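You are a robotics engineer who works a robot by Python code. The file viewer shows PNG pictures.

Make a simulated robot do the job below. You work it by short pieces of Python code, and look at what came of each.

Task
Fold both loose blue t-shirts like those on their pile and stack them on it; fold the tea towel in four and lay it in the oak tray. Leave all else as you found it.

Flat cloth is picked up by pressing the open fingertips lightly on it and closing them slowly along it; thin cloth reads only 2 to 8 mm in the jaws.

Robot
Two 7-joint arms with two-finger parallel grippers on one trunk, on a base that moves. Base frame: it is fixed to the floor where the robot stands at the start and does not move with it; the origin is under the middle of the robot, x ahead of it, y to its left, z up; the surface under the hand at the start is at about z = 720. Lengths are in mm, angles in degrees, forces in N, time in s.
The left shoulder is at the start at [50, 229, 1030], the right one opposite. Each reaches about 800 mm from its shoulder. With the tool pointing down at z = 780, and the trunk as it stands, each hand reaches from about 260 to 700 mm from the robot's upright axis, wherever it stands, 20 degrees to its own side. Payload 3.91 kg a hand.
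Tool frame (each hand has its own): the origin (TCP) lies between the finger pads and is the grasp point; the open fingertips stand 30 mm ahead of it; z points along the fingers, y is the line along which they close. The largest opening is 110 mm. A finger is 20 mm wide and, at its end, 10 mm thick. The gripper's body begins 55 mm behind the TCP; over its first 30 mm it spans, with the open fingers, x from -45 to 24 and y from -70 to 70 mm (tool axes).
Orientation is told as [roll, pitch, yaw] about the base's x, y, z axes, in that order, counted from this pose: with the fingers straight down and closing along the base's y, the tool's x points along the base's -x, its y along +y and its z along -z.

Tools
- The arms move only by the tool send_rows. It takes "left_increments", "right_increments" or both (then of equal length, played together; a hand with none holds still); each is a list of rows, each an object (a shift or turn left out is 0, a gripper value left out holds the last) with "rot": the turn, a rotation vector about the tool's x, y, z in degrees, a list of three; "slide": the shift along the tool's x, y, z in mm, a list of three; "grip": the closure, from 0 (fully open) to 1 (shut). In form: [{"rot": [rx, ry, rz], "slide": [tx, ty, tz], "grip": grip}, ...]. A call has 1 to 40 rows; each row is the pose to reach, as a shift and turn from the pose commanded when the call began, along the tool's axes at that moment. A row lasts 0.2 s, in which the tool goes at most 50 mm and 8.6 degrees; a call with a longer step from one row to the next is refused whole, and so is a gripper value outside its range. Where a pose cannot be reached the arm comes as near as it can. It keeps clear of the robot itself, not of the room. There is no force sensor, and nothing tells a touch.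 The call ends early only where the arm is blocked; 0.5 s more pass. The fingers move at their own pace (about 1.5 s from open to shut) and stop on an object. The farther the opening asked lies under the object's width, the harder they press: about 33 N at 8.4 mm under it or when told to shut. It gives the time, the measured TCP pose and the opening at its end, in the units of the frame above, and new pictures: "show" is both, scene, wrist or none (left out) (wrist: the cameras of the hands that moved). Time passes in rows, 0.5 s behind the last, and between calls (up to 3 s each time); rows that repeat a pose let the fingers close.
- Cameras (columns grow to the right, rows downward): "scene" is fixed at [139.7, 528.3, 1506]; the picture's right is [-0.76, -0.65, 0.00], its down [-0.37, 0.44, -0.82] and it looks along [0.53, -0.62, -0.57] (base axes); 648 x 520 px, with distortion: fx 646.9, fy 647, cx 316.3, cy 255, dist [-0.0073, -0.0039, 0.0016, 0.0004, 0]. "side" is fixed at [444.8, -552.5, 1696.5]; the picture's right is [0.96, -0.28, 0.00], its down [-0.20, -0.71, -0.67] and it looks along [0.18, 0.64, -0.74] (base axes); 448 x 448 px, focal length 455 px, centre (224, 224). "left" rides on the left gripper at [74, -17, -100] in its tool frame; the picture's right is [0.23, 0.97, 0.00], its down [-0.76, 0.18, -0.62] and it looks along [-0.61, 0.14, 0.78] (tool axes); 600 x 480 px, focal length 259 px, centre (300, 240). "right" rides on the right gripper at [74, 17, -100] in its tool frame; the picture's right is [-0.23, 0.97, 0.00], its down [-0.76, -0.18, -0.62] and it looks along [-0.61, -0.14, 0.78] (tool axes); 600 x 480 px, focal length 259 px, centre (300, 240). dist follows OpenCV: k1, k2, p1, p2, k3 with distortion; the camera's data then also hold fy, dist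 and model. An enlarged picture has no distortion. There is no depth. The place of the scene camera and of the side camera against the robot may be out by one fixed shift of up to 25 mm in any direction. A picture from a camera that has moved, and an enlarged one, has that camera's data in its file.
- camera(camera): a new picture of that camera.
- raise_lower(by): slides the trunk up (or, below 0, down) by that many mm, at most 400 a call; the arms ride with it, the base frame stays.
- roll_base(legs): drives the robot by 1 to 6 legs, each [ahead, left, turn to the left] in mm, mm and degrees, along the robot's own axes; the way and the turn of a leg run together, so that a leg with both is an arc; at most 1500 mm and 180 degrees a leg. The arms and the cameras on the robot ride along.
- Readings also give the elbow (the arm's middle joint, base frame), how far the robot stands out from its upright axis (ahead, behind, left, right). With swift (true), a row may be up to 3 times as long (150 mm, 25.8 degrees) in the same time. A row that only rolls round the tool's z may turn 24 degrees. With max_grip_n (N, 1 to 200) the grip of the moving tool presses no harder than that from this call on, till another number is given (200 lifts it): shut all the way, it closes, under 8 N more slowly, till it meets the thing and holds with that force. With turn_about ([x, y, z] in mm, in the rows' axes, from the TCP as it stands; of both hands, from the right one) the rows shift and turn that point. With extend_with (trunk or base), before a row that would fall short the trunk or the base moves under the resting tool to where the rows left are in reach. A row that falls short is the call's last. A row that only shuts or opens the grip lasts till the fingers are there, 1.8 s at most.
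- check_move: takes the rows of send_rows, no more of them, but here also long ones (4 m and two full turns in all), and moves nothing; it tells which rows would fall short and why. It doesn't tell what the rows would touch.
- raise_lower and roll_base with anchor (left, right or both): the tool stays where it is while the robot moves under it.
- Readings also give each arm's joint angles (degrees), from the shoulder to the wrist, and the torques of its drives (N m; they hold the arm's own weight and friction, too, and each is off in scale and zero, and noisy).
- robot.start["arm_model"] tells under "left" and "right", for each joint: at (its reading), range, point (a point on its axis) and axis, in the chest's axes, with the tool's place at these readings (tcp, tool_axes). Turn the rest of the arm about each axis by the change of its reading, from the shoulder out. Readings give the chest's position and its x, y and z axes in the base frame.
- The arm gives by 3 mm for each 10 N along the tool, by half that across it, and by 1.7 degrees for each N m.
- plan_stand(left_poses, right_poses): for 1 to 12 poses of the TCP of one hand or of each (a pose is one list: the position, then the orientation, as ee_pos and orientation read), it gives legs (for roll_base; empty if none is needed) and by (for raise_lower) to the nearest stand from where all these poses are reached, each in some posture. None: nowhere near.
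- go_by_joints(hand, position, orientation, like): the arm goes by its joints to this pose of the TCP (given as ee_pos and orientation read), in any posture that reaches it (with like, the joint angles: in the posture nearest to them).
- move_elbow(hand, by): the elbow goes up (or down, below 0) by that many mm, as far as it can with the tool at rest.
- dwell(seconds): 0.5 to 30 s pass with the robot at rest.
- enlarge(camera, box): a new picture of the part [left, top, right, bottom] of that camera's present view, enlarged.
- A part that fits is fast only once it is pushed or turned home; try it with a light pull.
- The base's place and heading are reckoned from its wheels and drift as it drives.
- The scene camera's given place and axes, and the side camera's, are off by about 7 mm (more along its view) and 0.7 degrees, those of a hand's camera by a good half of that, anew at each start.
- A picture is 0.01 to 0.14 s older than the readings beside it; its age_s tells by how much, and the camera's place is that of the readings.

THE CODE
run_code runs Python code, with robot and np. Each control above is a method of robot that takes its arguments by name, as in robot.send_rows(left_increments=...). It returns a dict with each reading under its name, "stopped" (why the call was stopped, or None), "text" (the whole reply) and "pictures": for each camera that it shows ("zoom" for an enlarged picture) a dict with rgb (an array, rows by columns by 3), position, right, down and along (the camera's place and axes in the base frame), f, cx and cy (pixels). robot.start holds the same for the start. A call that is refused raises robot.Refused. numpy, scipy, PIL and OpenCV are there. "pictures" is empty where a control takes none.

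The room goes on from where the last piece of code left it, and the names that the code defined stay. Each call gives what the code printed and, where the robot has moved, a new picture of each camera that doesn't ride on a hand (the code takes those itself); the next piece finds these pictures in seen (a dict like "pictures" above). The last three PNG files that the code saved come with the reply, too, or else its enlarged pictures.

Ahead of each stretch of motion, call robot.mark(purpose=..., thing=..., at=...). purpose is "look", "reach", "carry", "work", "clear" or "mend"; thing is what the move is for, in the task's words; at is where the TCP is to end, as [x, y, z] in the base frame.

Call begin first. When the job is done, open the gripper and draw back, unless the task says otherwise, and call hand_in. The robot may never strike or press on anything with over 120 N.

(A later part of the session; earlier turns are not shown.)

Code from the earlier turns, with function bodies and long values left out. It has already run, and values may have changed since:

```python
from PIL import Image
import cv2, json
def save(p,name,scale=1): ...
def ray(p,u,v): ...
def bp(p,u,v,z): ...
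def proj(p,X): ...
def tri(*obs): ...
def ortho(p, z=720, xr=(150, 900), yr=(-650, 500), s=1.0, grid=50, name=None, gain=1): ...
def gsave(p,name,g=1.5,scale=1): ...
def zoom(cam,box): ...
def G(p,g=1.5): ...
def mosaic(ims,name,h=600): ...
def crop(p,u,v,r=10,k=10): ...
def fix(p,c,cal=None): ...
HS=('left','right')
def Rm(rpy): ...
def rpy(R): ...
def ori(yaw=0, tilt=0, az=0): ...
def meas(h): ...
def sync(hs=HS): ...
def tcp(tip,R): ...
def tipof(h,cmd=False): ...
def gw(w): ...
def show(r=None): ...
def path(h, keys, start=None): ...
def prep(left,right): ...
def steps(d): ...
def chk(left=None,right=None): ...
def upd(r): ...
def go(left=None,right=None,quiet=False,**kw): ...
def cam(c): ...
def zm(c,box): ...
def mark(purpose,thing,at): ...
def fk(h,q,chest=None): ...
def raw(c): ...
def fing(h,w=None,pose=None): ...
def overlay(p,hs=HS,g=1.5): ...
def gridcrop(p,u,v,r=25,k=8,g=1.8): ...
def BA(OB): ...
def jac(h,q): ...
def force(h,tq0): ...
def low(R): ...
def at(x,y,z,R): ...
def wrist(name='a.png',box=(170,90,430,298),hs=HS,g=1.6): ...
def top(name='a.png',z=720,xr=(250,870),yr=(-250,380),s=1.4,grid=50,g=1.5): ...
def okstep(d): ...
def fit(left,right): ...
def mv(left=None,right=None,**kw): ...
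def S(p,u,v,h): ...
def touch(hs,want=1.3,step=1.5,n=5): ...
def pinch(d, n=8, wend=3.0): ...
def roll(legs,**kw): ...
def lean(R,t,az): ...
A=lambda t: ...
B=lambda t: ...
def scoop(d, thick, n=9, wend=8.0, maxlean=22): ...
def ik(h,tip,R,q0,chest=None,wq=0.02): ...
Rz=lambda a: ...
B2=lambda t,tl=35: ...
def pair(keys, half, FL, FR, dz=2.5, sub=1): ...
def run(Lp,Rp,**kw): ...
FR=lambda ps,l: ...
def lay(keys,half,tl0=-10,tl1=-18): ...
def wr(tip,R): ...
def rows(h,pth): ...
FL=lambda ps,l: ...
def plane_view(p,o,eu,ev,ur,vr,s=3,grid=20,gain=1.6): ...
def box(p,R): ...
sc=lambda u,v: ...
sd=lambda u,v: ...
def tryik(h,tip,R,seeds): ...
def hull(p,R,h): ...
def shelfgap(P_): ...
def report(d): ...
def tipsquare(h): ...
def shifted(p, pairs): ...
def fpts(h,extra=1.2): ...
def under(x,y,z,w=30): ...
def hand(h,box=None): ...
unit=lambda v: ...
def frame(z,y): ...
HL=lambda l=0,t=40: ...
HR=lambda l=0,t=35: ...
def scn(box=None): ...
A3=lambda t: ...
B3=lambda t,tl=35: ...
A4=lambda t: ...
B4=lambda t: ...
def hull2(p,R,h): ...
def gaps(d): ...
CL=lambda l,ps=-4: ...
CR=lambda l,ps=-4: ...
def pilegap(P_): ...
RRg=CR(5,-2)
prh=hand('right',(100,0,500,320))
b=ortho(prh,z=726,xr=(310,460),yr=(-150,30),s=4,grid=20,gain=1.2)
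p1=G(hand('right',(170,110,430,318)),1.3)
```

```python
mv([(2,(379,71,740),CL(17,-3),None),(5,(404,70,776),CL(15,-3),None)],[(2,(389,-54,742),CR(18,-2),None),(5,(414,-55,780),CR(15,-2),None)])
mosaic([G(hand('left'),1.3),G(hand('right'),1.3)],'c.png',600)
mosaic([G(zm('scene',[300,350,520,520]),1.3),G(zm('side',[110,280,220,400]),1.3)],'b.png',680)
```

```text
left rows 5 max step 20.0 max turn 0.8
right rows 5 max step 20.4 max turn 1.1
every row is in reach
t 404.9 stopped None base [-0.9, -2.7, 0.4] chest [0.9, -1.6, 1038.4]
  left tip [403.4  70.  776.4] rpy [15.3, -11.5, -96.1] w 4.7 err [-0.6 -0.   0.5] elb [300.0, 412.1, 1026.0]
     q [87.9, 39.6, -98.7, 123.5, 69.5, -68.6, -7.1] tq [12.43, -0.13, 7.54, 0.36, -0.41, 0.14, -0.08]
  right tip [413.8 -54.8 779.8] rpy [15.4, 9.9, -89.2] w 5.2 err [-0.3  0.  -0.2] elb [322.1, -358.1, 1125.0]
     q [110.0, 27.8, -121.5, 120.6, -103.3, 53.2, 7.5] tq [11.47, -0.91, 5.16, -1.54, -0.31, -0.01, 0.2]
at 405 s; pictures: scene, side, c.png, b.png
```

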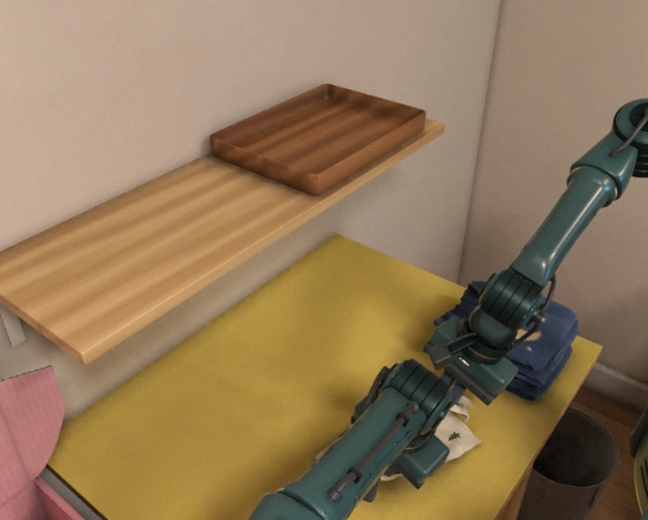

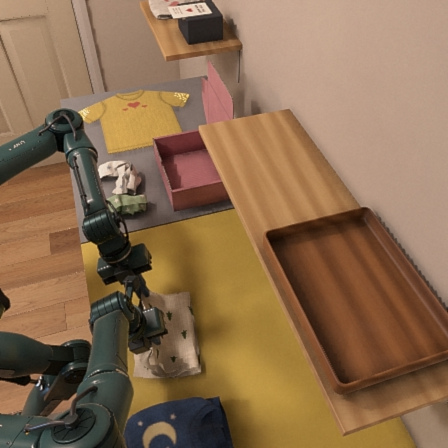

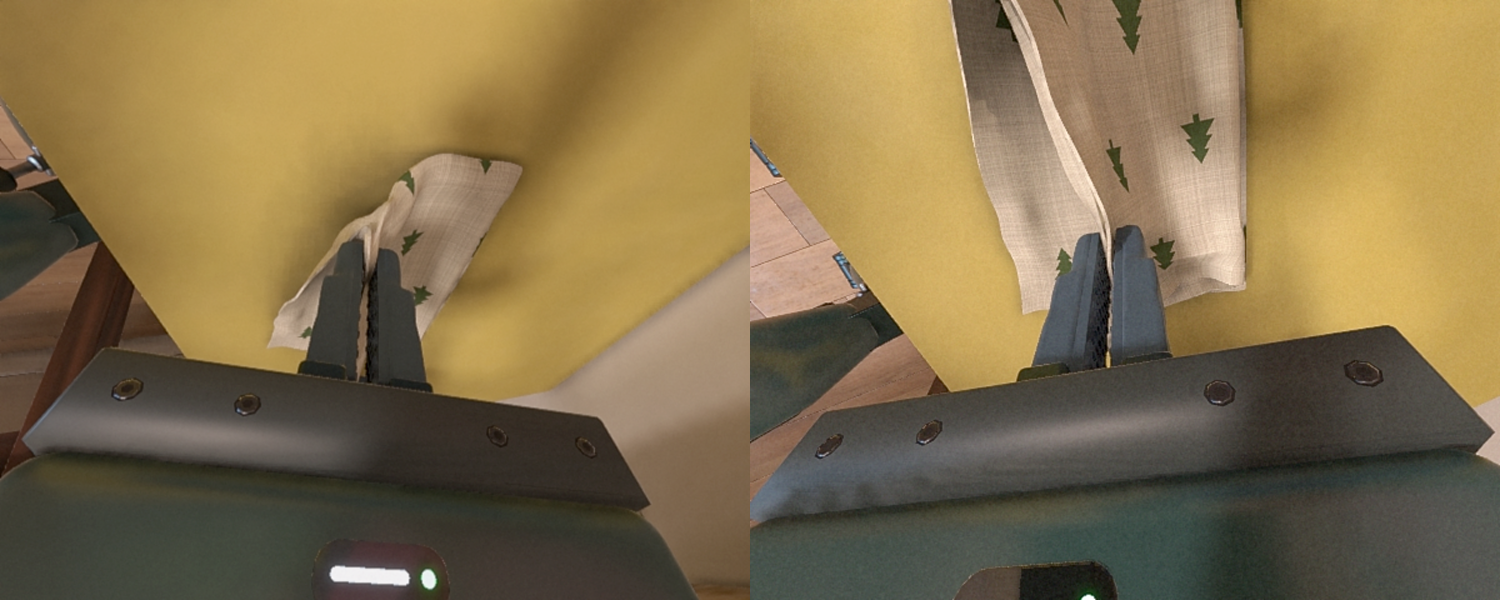

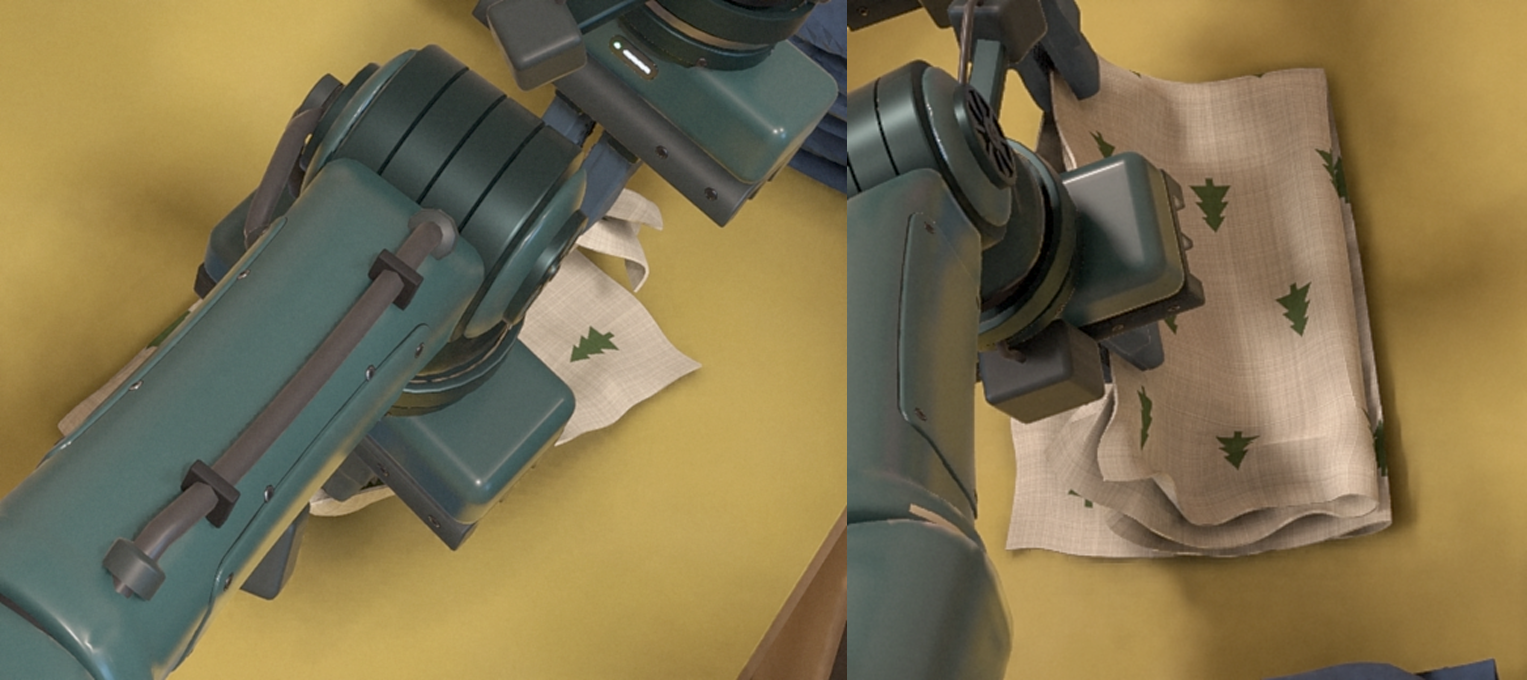

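```python
RRg=Rz(-2)@lean(lean(ori(-90),6,90),3.8,0)
L=[(4,(377,71,730),CL(17,-3),None)]
Rr=[(4,(387,-54,733),CR(17,-2),None),(7,(378,-55,738),CR(10,-2),26),(10,(372,-70,748),RRg,66),(12,(371,-72,744),None,66)]
l_,r_=fit(L,Rr); gaps(prep(l_,r_)[0])
mv(L,Rr)
prh=hand('right',(100,0,500,320))
b=ortho(prh,z=726,xr=(310,460),yr=(-150,30),s=4,grid=20,gain=1.2)
mosaic([b,G(prh,1.2)],'c.png',640)
```

```text
gap [8, 6, 6, 8, 8, 8, 10, 13, 18, 20, 19, 18]
left rows 12 max step 18.6 max turn 0.6
right rows 12 max step 18.7 max turn 2.7
every row is in reach
t 407.8 stopped None base [-0.8, -2.7, 0.4] chest [1.1, -1.6, 1037.0]
  left tip [376.5  71.5 729.7] rpy [17.2, -11.5, -96.6] w 4.7 err [-0.5  0.5 -0.3] elb [294.9, 414.0, 996.0]
     q [81.5, 40.1, -103.1, 127.7, 56.2, -67.0, -0.4] tq [11.51, 0.41, 7.1, 1.47, -0.39, 0.24, -0.1]
  right tip [371.  -72.5 743.1] rpy [3.8, 5.9, -91.4] w 65.8 err [-0.  -0.4 -0.9] elb [327.9, -355.0, 1108.0]
     q [106.8, 27.2, -123.5, 119.8, -93.6, 54.9, 2.3] tq [11.6, -0.27, 4.97, -0.87, -0.08, -0.04, 0.14]
at 408 s; pictures: scene, side, c.png
```

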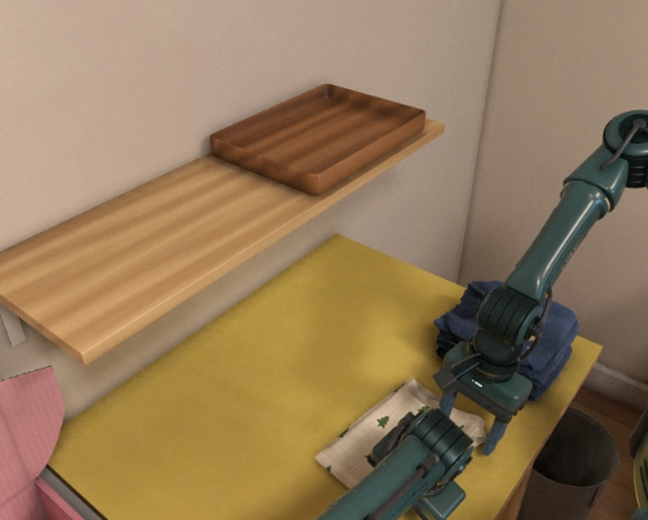

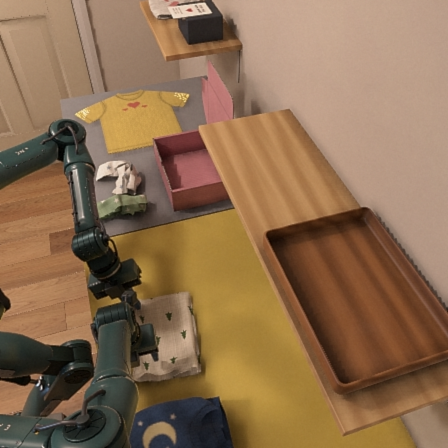

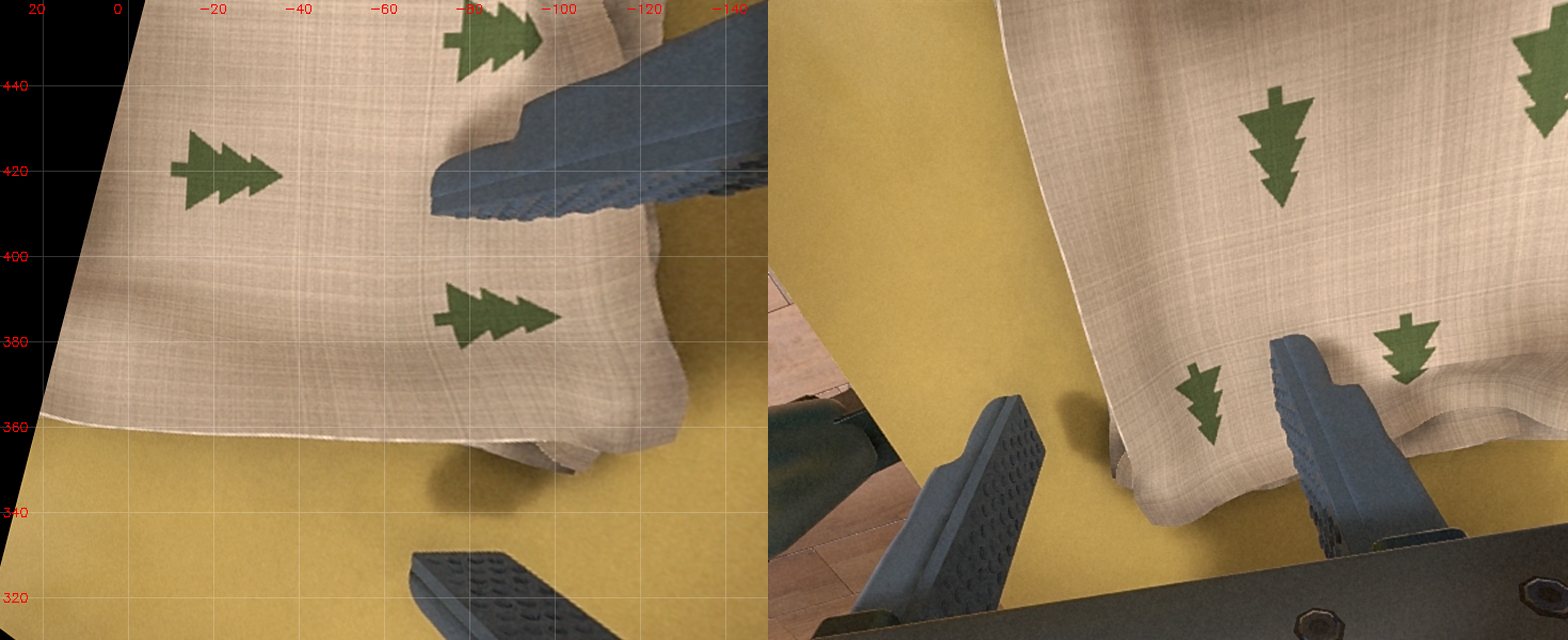

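```python
mosaic([G(zm('scene',[435,395,505,465]),1.3),G(zm('side',[120,335,180,395]),1.3)],'b.png',760)
mosaic([G(hand('left',(230,180,400,316)),1.3)],'c.png',640)
```

```text
at 408 s; pictures: b.png, c.png
```

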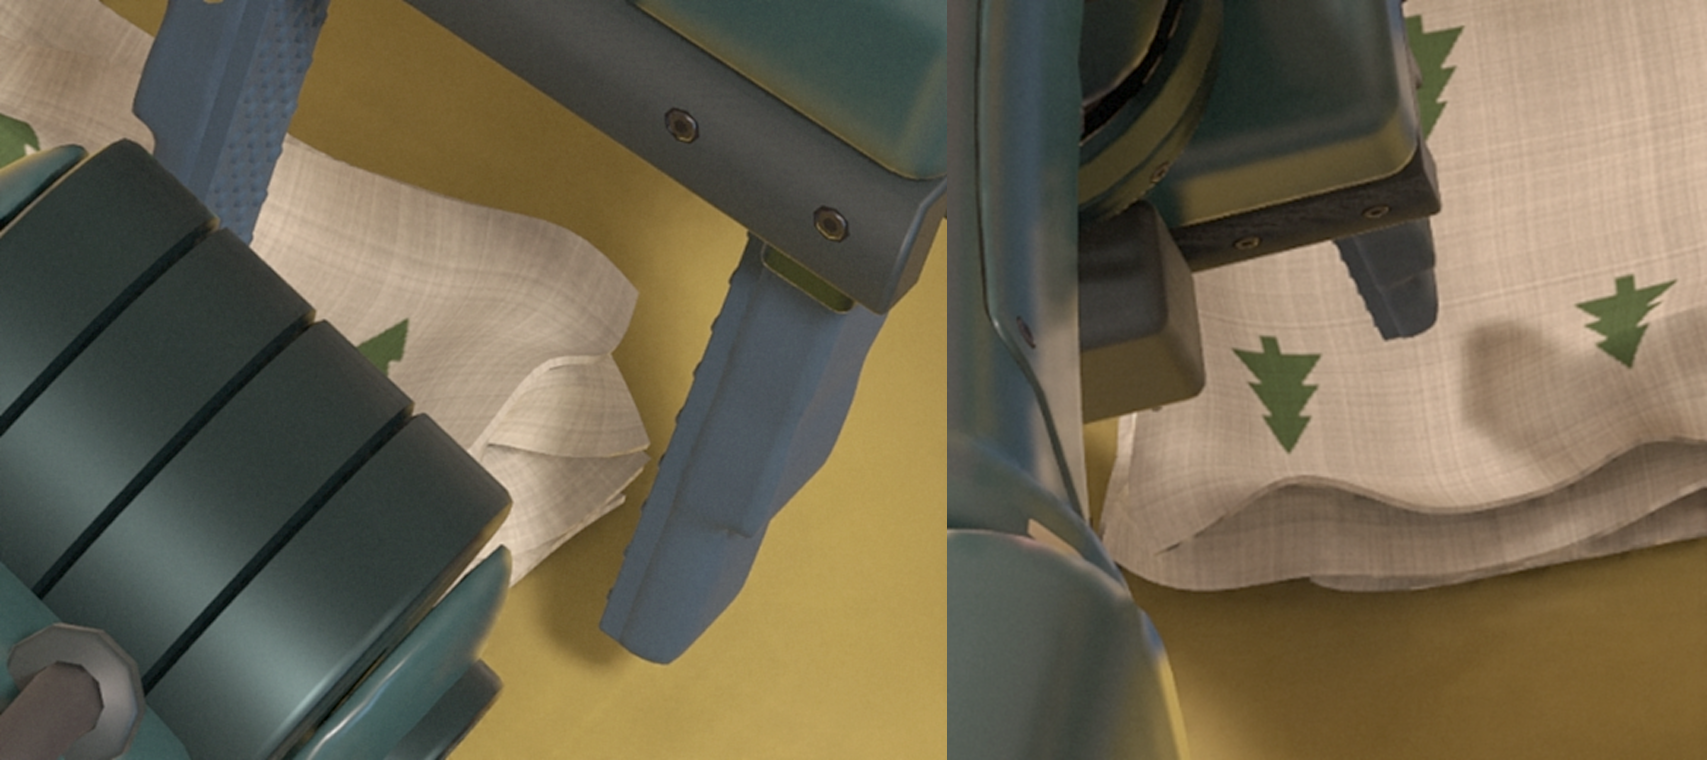

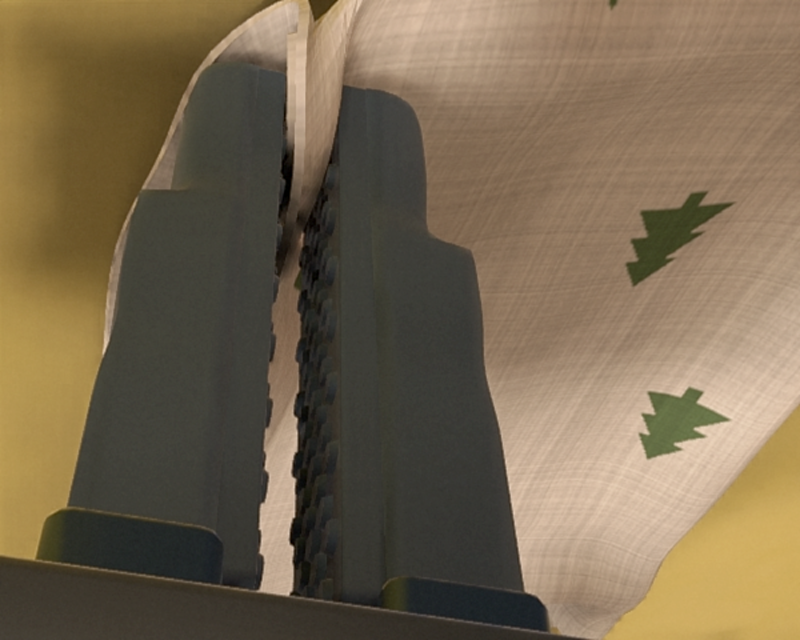

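```python
mv(None,[(3,at(373,-72,722,RRg),RRg,66)],quiet=True)
touch(['right'],want=2.2)
p1=G(hand('right',(150,90,450,330)),1.3)
scoop({'right':-2},3.8,n=12,wend=5,maxlean=12)
mosaic([p1,G(hand('right',(170,60,430,268)),1.3)],'c.png',620)
```

```text
right rows 3 max step 10.2 max turn 0.0
every row is in reach
touch right [372.4 -72.  723.6] defl [-0.6 -0.   2.7]
right rows 15 max step 2.8 max turn 2.7
every row is in reach
t 412.3 stopped None base [-0.8, -2.7, 0.4] chest [0.7, -1.6, 1037.2]
  left tip [376.3  71.5 729.9] rpy [17.3, -11.5, -96.6] w 4.7 err [-0.7  0.5 -0.1] elb [294.9, 414.0, 996.0]
     q [81.5, 40.1, -103.1, 127.7, 56.2, -66.9, -0.4] tq [11.61, 0.44, 7.02, 1.43, -0.37, 0.18, -0.12]
  right tip [402.2 -73.  724.2] rpy [11.9, 5.7, -90.8] w 6.8 err [-1.2  0.2  1.6] elb [333.9, -346.1, 1100.0]
     q [105.0, 25.3, -126.4, 118.1, -106.5, 52.7, 9.3] tq [10.96, -0.58, 3.82, -1.94, -0.69, -0.12, 0.13]
at 412 s; pictures: scene, side, c.png
```

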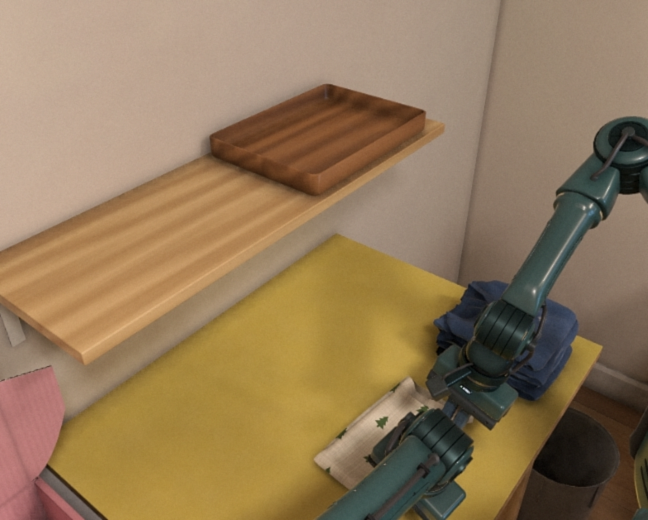

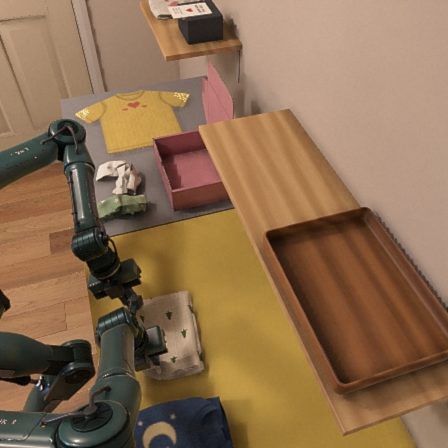

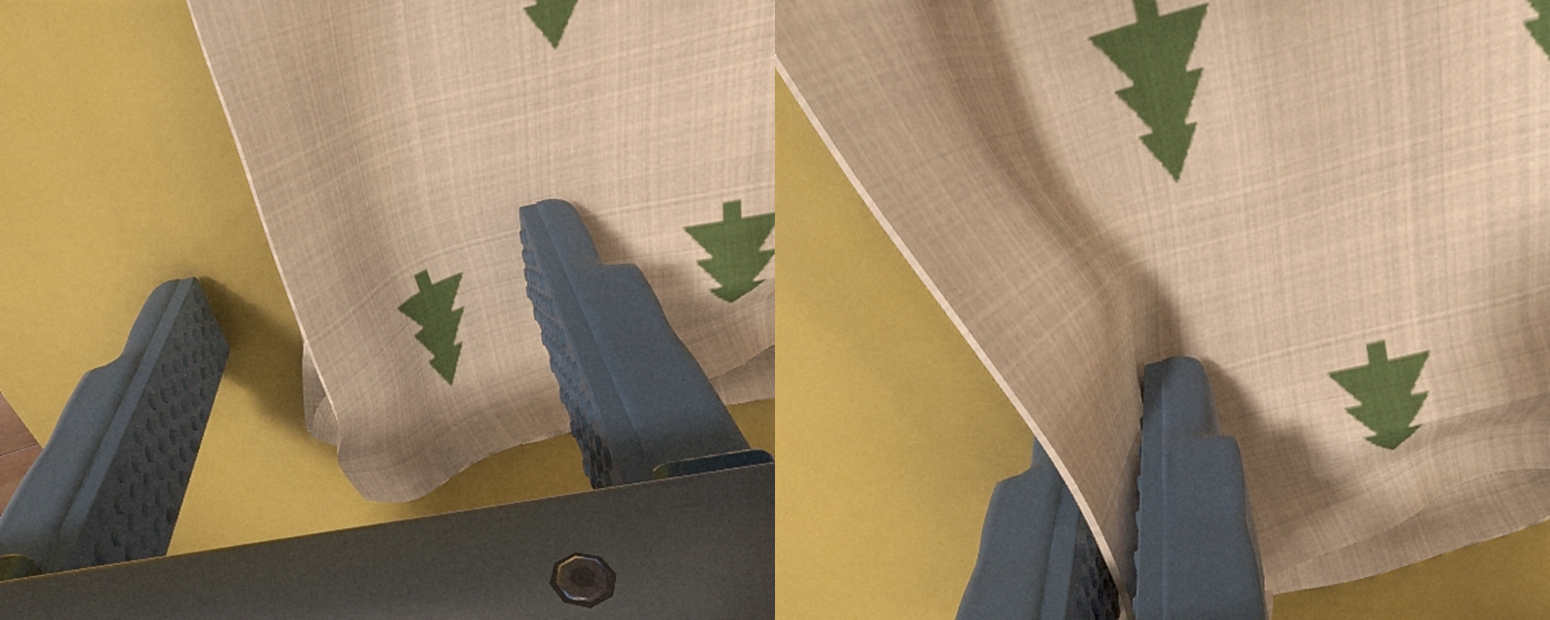

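```python
CR=lambda l,ps=-2,t=8:Rz(ps)@lean(lean(ori(-90),t,90),l,0)
mv([(2,(384,71,748),CL(16,-3),None),(5,(416,70,790),CL(14,-3),None)],[(2,(405,-73,738),CR(12),None),(5,(428,-74,774),CR(14),None)])
mosaic([G(hand('left'),1.3),G(hand('right'),1.3)],'c.png',600)
mosaic([G(zm('scene',[300,350,520,520]),1.3),G(zm('side',[110,280,220,400]),1.3)],'b.png',680)
```

```text
left rows 5 max step 23.2 max turn 0.8
right rows 5 max step 18.4 max turn 1.1
every row is in reach
t 413.8 stopped None base [-0.9, -2.7, 0.4] chest [1.2, -1.6, 1036.9]
  left tip [416.2  70.2 789.6] rpy [14.5, -11.5, -96.0] w 4.7 err [ 0.1  0.1 -0.4] elb [301.2, 410.1, 1035.1]
     q [90.1, 39.1, -97.8, 120.7, 74.1, -69.0, -10.2] tq [12.69, 0.32, 8.05, 0.5, -0.36, 0.24, -0.06]
  right tip [428.6 -73.9 773.3] rpy [14.1, 7.6, -90.1] w 5.7 err [ 0.6  0.2 -0.7] elb [319.0, -362.0, 1126.0]
     q [110.8, 28.5, -123.6, 117.5, -99.5, 53.1, 2.1] tq [11.63, -0.9, 5.07, -1.72, -0.29, -0.08, 0.18]
at 414 s; pictures: scene, side, c.png, b.png
```

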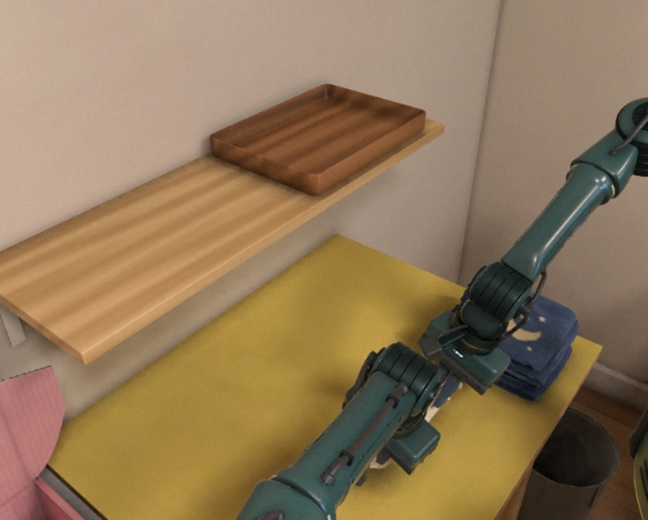

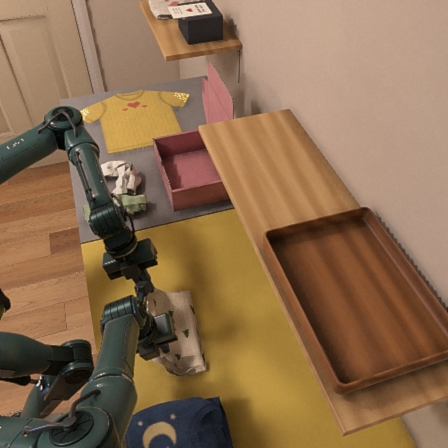

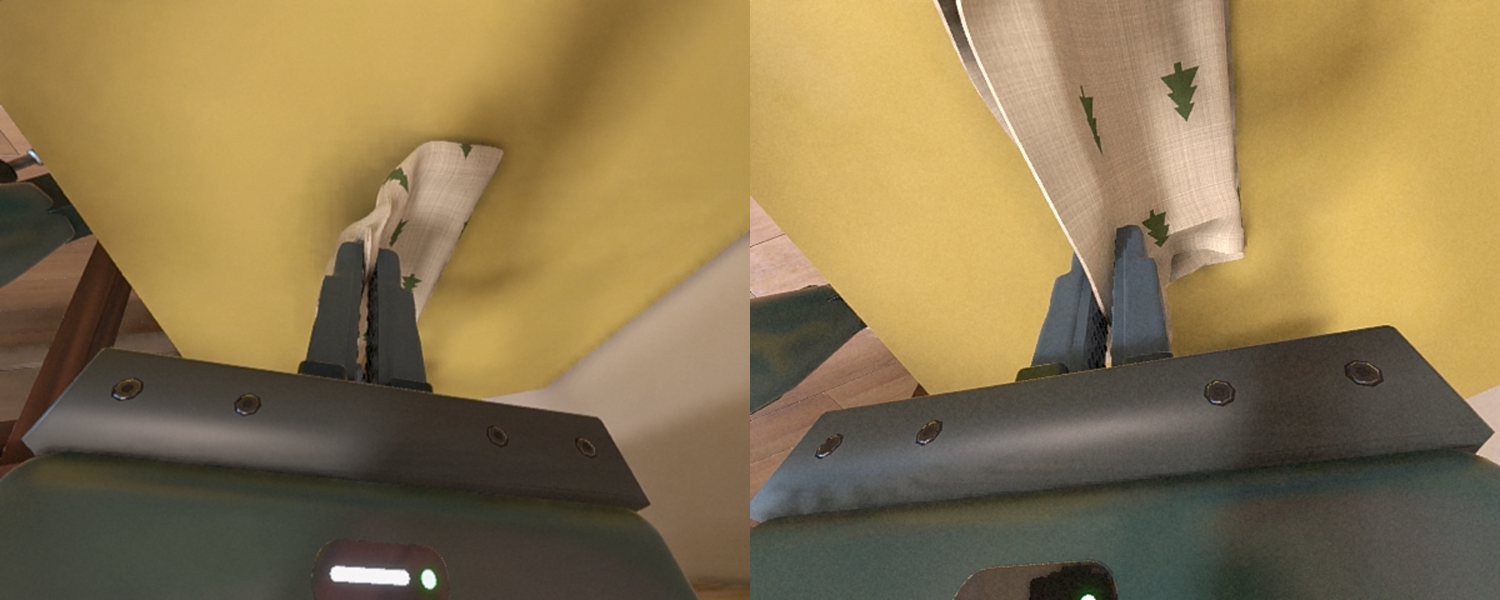

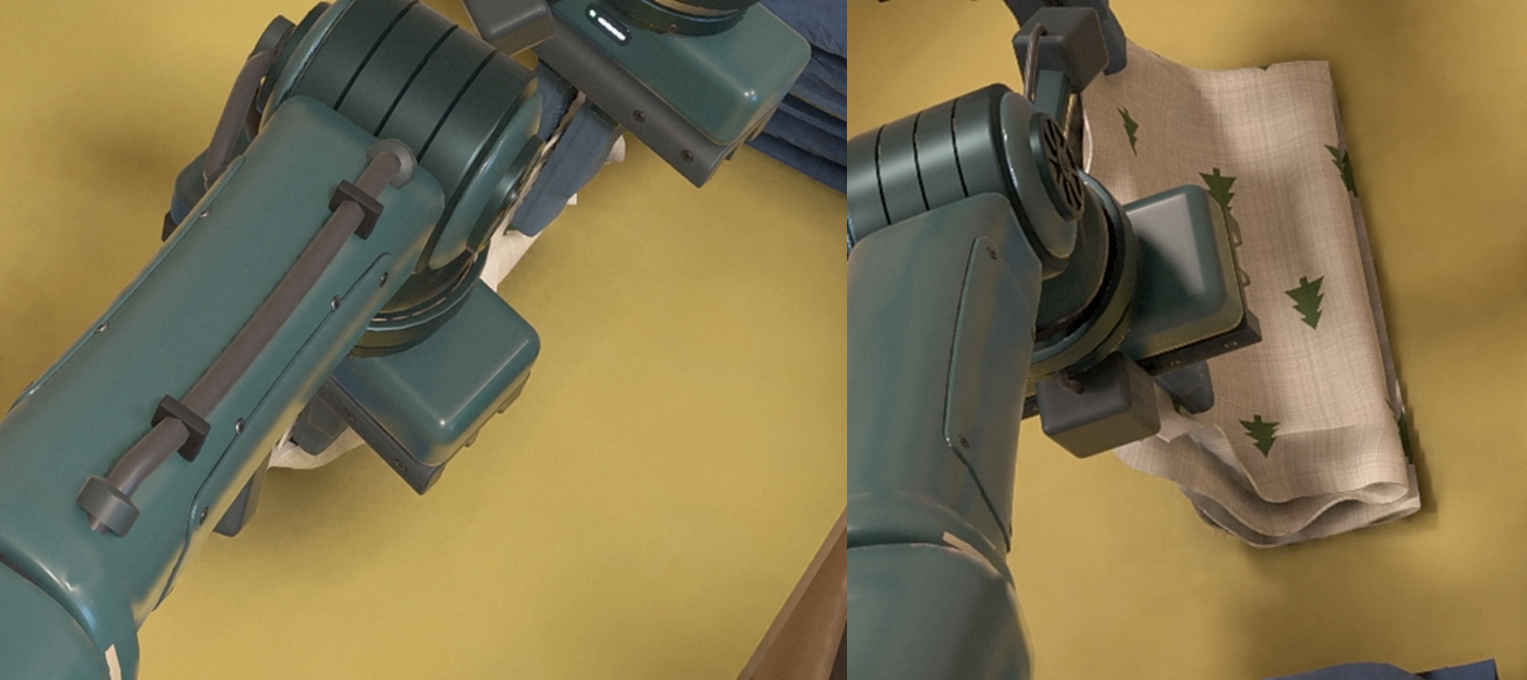

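```python
mark('carry','folded tea towel to the oak tray',(690,-122,1080))
CL=lambda l,ps=-3,t=13:Rz(ps)@lean(lean(ori(-90),t,-90),l,0)
L=[(4,(470,68,850),CL(20),None),(9,(480,30,950),CL(36,0),None),(16,(480,-66,1072),CL(55,2),None)]
Rr=[(4,(478,-76,838),CR(20),None),(9,(490,-114,940),CR(36,1),None),(16,(503,-209,1066),CR(55,3),None)]
l_,r_=fit(L,Rr); d=prep(l_,r_)[0]; gaps(d); report(d)
print([int(np.linalg.norm((a[0]+30*a[1][:,2])-(b[0]+30*b[1][:,2]))) for a,b in zip(d['left'],d['right'])])
mv(L,Rr,quiet=True)
r=robot.raise_lower(by=160); upd(r); sync(); print(r['stopped'])
r=roll([[40,-55,0]])
mosaic([G(hand('left'),1.3),G(hand('right'),1.3)],'c.png',600)
```

```text
gap [27, 27, 28, 28, 28, 27, 26, 25, 25, 26, 27, 27, 28, 29, 29, 29]
left shelf gap [180, 160, 137, 123, 119, 116, 118, 123, 130, 125, 123, 124, 127, 133, 138, 141]
right shelf gap [183, 164, 142, 128, 123, 120, 120, 123, 127, 121, 114, 113, 113, 116, 120, 122]
hands gap [49, 50, 50, 51, 51, 51, 52, 52, 52, 52, 52, 52, 52, 51, 51, 51]
[145, 145, 144, 144, 144, 144, 144, 144, 144, 144, 144, 144, 144, 144, 144, 144]
left rows 16 max step 28.7 max turn 3.4
right rows 16 max step 29.2 max turn 3.4
every row is in reach
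None
t 421.5 stopped None base [38.7, -54.5, 0.8] chest [40.1, -56.9, 1197.5]
  left tip [ 518.4 -120.7 1231.2] rpy [55.6, -7.3, -98.7] w 4.7 err [0. 0. 0.] elb [359.2, 222.9, 1340.9]
     q [117.7, 12.6, -85.9, 108.6, 63.1, -84.6, 4.4] tq [12.6, 1.45, 7.41, -3.67, -1.13, -0.05, -0.14]
  right tip [ 542.6 -263.8 1224.6] rpy [55.4, 4.6, -80.3] w 5.7 err [0. 0. 0.] elb [196.0, -550.1, 1320.9]
     q [143.4, 62.2, -118.0, 125.7, -104.2, 57.7, -26.2] tq [8.25, -5.22, 5.3, -3.91, -0.64, -0.39, 0.1]
stands out [510.0, 300.0, 330.0, 560.0]
at 422 s; pictures: scene, side, c.png
```

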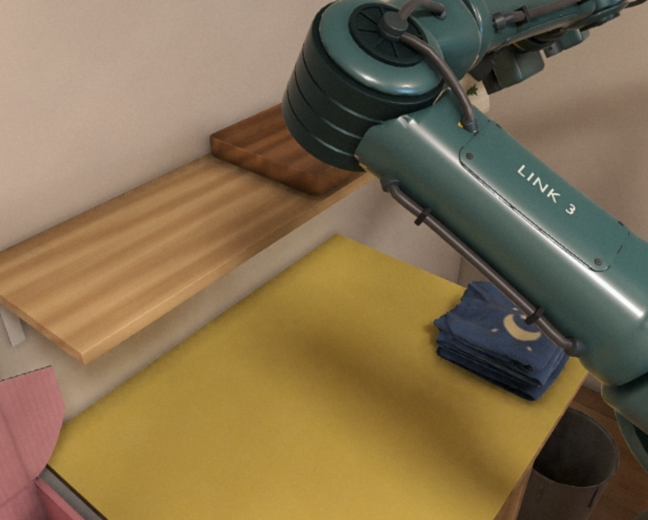

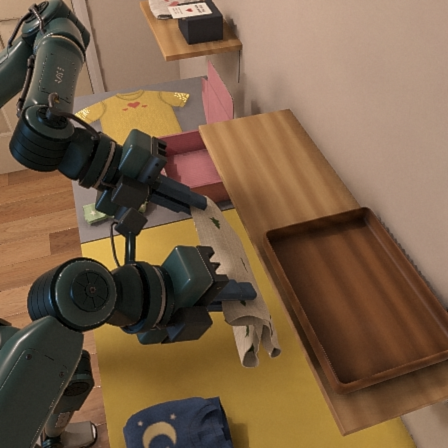

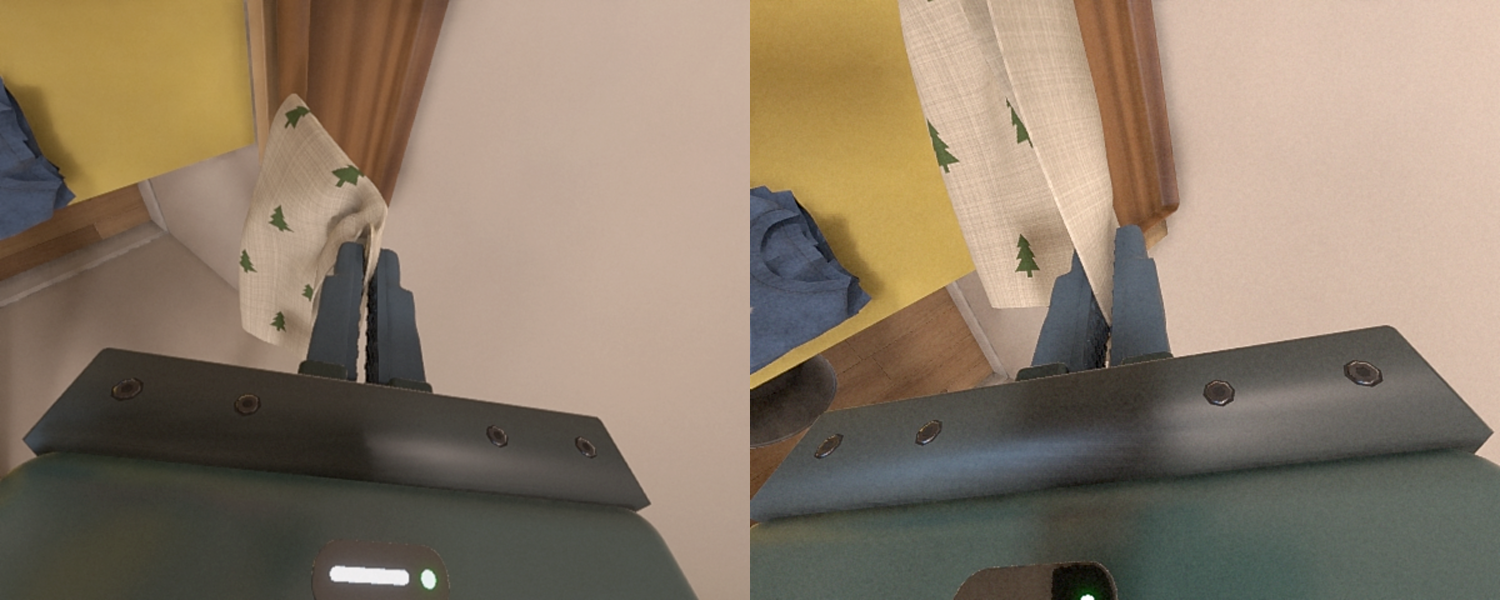

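```python
pdz=zm('side',[170,180,310,380]); im=np.ascontiguousarray(G(pdz,1.3)); s_=900/im.shape[0]; im=cv2.resize(im,None,fx=s_,fy=s_,interpolation=cv2.INTER_CUBIC)
for h in HS:
    for k_,q in fpts(h).items():
        u,v=proj(pdz,q); cv2.circle(im,(int(u*s_),int(v*s_)),3,(255,0,0),-1)
Image.fromarray(im).save('b.png')
rim=np.array([(638,-64,1073),(848,-57,1073),(858,-357,1073),(648,-364,1073),(638,-64,1073)],float)
ims=[]
for h in HS:
    p=hand(h); im=cv2.resize(np.ascontiguousarray(G(p,1.4)),None,fx=1.4,fy=1.4,interpolation=cv2.INTER_CUBIC)
    for a,b in zip(rim[:-1],rim[1:]):
        for t_ in np.linspace(0,1,15):
            u,v=proj(p,a+(b-a)*t_)
            if abs(u)<2000 and abs(v)<2000: cv2.circle(im,(int(u*1.4),int(v*1.4)),2,(0,255,255),-1)
    ims.append(im)
Image.fromarray(np.hstack(ims)).save('c.png'); plf=hand('left'); prf=hand('right')
```

```text
at 422 s; pictures: b.png, c.png
```

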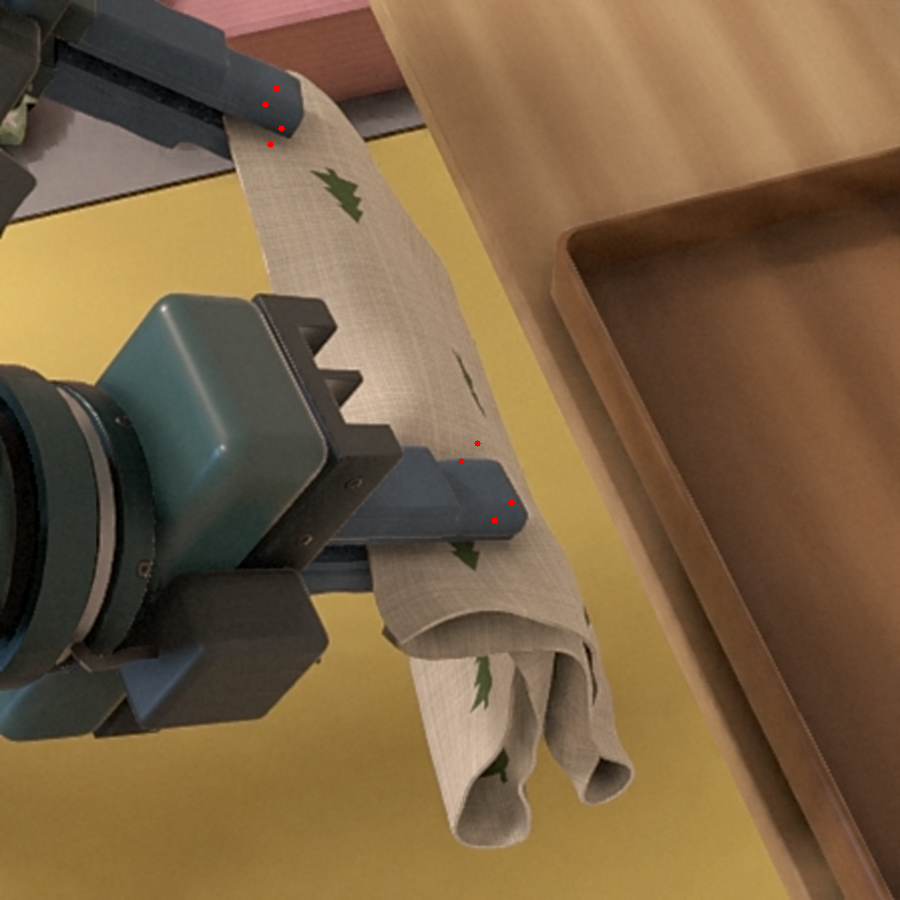

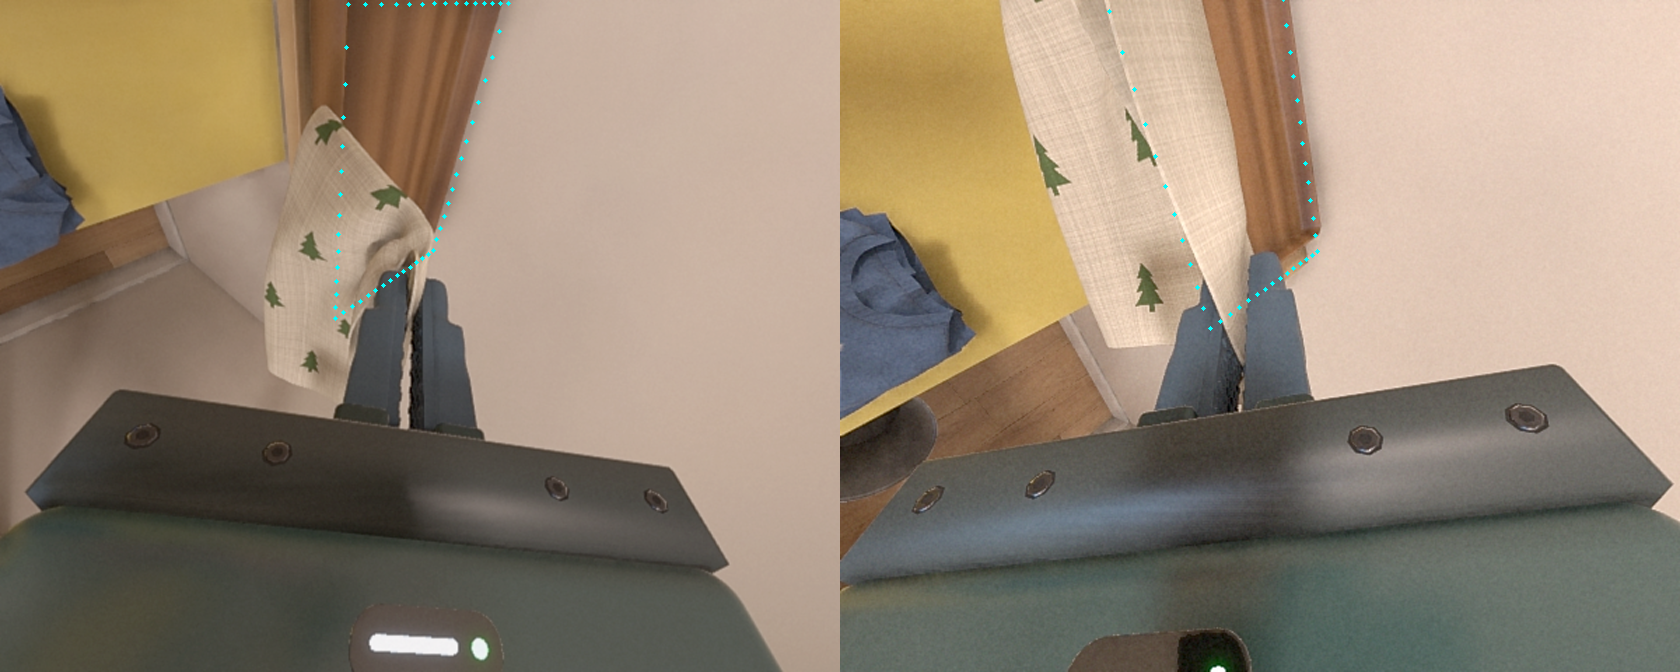

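```python
pds=dict(pdz); pds['position']=np.array(pdz['position'])+np.array([0,10,0])
print('right bottom (rear half)',tri(S(pds,462,842,900),(prf,270/1.4,347/1.4)),tri(S(pds,462,842,900),(plf,270/1.4,370/1.4)))
print('left bottom',tri(S(pds,440,262,900),(plf,322/1.4,105/1.4)))
for z in(1105,1115,1125): print(z,'front half',bp(*S(pds,615,795,900),z).round(),'rear',bp(*S(pds,490,845,900),z).round(),'left',bp(plf,322/1.4,105/1.4,z).round())
```

```text
right bottom (rear half) (array([ 525. , -306.9, 1127.1]), [4.2, 4.2]) (array([ 523.7, -303.5, 1115.8]), [1.0, 1.0])
left bottom (array([ 577.9,  -93.9, 1119.1]), [1.9, 1.9])
1105 front half [ 574. -298. 1105.] rear [ 532. -302. 1105.] left [ 589. -101. 1105.]
1115 front half [ 571. -302. 1115.] rear [ 530. -307. 1115.] left [ 579.  -96. 1115.]
1125 front half [ 569. -306. 1125.] rear [ 529. -311. 1125.] left [ 570.  -91. 1125.]
at 422 s; pictures: none, as the robot has not moved
```

```python
KL=[(7,(650,-121,1226),56,5),(12,(745,-122,1172),58,10),(15,(773,-123,1148),58,13),(18,(756,-122,1124),53,10),(21,(730,-121,1091),45,6),(24,(710,-120,1063),37,3),(26,(699,-120,1049),33,2)]
KR=[(7,(684,-261,1222),58,6),(12,(790,-259,1172),62,11),(15,(822,-258,1152),63,14),(18,(792,-261,1143),56,11),(21,(758,-262,1106),46,7),(24,(731,-262,1073),37,4),(26,(718,-262,1057),33,3)]
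L=[(n,p_,CL(l,a),None) for n,p_,l,a in KL]; Rr=[(n,p_,CR(l,a),None) for n,p_,l,a in KR]
l_,r_=fit(L,Rr); d=prep(l_,r_)[0]; gaps(d); r=chk(l_,r_)
print([int(np.linalg.norm((a[0]+30*a[1][:,2])-(b[0]+30*b[1][:,2]))) for a,b in zip(d['left'],d['right'])])
def solid(p,R,h,w=8):
    f=[[x,s*(w/2+(10 if z>8 else 17)),z] for x in(-10,10) for s in(-1,1) for z in range(30,-56,-8)]
    b=[[x,y,z] for x in(-45,-10,24) for y in range(-70,71,14) for z in(-55,-70,-85)]
    return np.vstack([p+np.array(f+b)@R.T,hull2(p,R,h)[12:]])
def traygap(P_):
    Q=(P_-[748,-200,0])@Rz(2); out=[]
    for lo,hi in (([-106,-151,1000],[-100,151,1076]),([100,-151,1000],[106,151,1076]),([-106,-151,1000],[106,-145,1076]),([-106,145,1000],[106,151,1076]),([108,-900,0],[200,900,2000])):
        out.append(np.linalg.norm(np.maximum(np.maximum(np.array(lo)-Q,Q-np.array(hi)),0),axis=1).min())
    return min(out)
for h in HS: print(h,'tray gap',[int(traygap(solid(*a[:2],h))) for a in d[h]])
```

```text
gap [29, 29, 28, 28, 28, 28, 28, 28, 27, 27, 26, 26, 25, 24, 23, 25, 24, 23, 23, 23, 22, 22, 22, 22, 22, 21]
left rows 26 max step 24.9 max turn 3.1
right rows 26 max step 26.7 max turn 3.7
every row is in reach
[145, 145, 144, 144, 144, 144, 144, 144, 144, 144, 144, 144, 144, 143, 143, 143, 144, 144, 145, 144, 144, 144, 144, 143, 143, 143]
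left tray gap [184, 175, 163, 150, 138, 131, 128, 123, 117, 109, 91, 77, 69, 63, 56, 51, 44, 38, 32, 27, 25, 27, 25, 22, 13, 9]
right tray gap [167, 158, 146, 135, 127, 124, 126, 127, 111, 90, 70, 53, 39, 26, 21, 26, 37, 49, 50, 43, 34, 27, 22, 22, 21, 21]
at 422 s; pictures: scene, side
```

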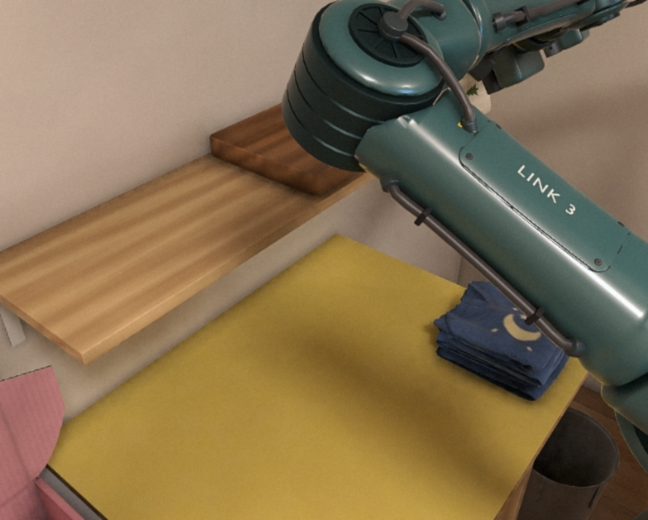

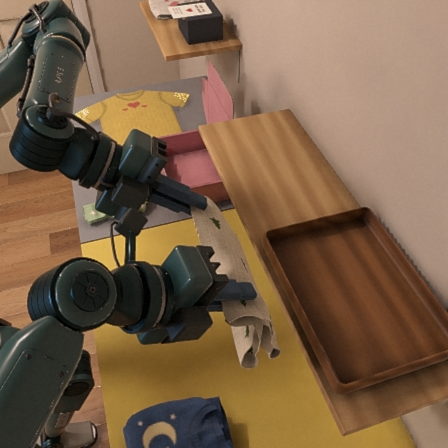

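```python
a=zm('side',[215,150,448,400]); b=zm('scene',[195,30,480,230])
mosaic([a['rgb'],b['rgb']],'v1.png',640)
hl=hand('left'); hr=hand('right')
mosaic([hl['rgb'],hr['rgb']],'v2.png',560)
show(); r=chk(l_,r_)
```

```text
t 421.5 stopped None base [38.7, -54.5, 0.8] chest [40.1, -56.9, 1197.5]
  left tip [ 518.4 -120.7 1231.2] rpy [55.6, -7.3, -98.7] w 4.7 err [0. 0. 0.] elb [359.2, 222.9, 1340.9]
     q [117.7, 12.6, -85.9, 108.6, 63.1, -84.6, 4.4] tq [12.6, 1.45, 7.41, -3.67, -1.13, -0.05, -0.14]
  right tip [ 542.6 -263.8 1224.6] rpy [55.4, 4.6, -80.3] w 5.7 err [0. 0. 0.] elb [196.0, -550.1, 1320.9]
     q [143.4, 62.2, -118.0, 125.7, -104.2, 57.7, -26.2] tq [8.25, -5.22, 5.3, -3.91, -0.64, -0.39, 0.1]
left rows 26 max step 24.9 max turn 3.1
right rows 26 max step 26.7 max turn 3.7
every row is in reach
at 422 s; pictures: scene, side, v1.png, v2.png
```

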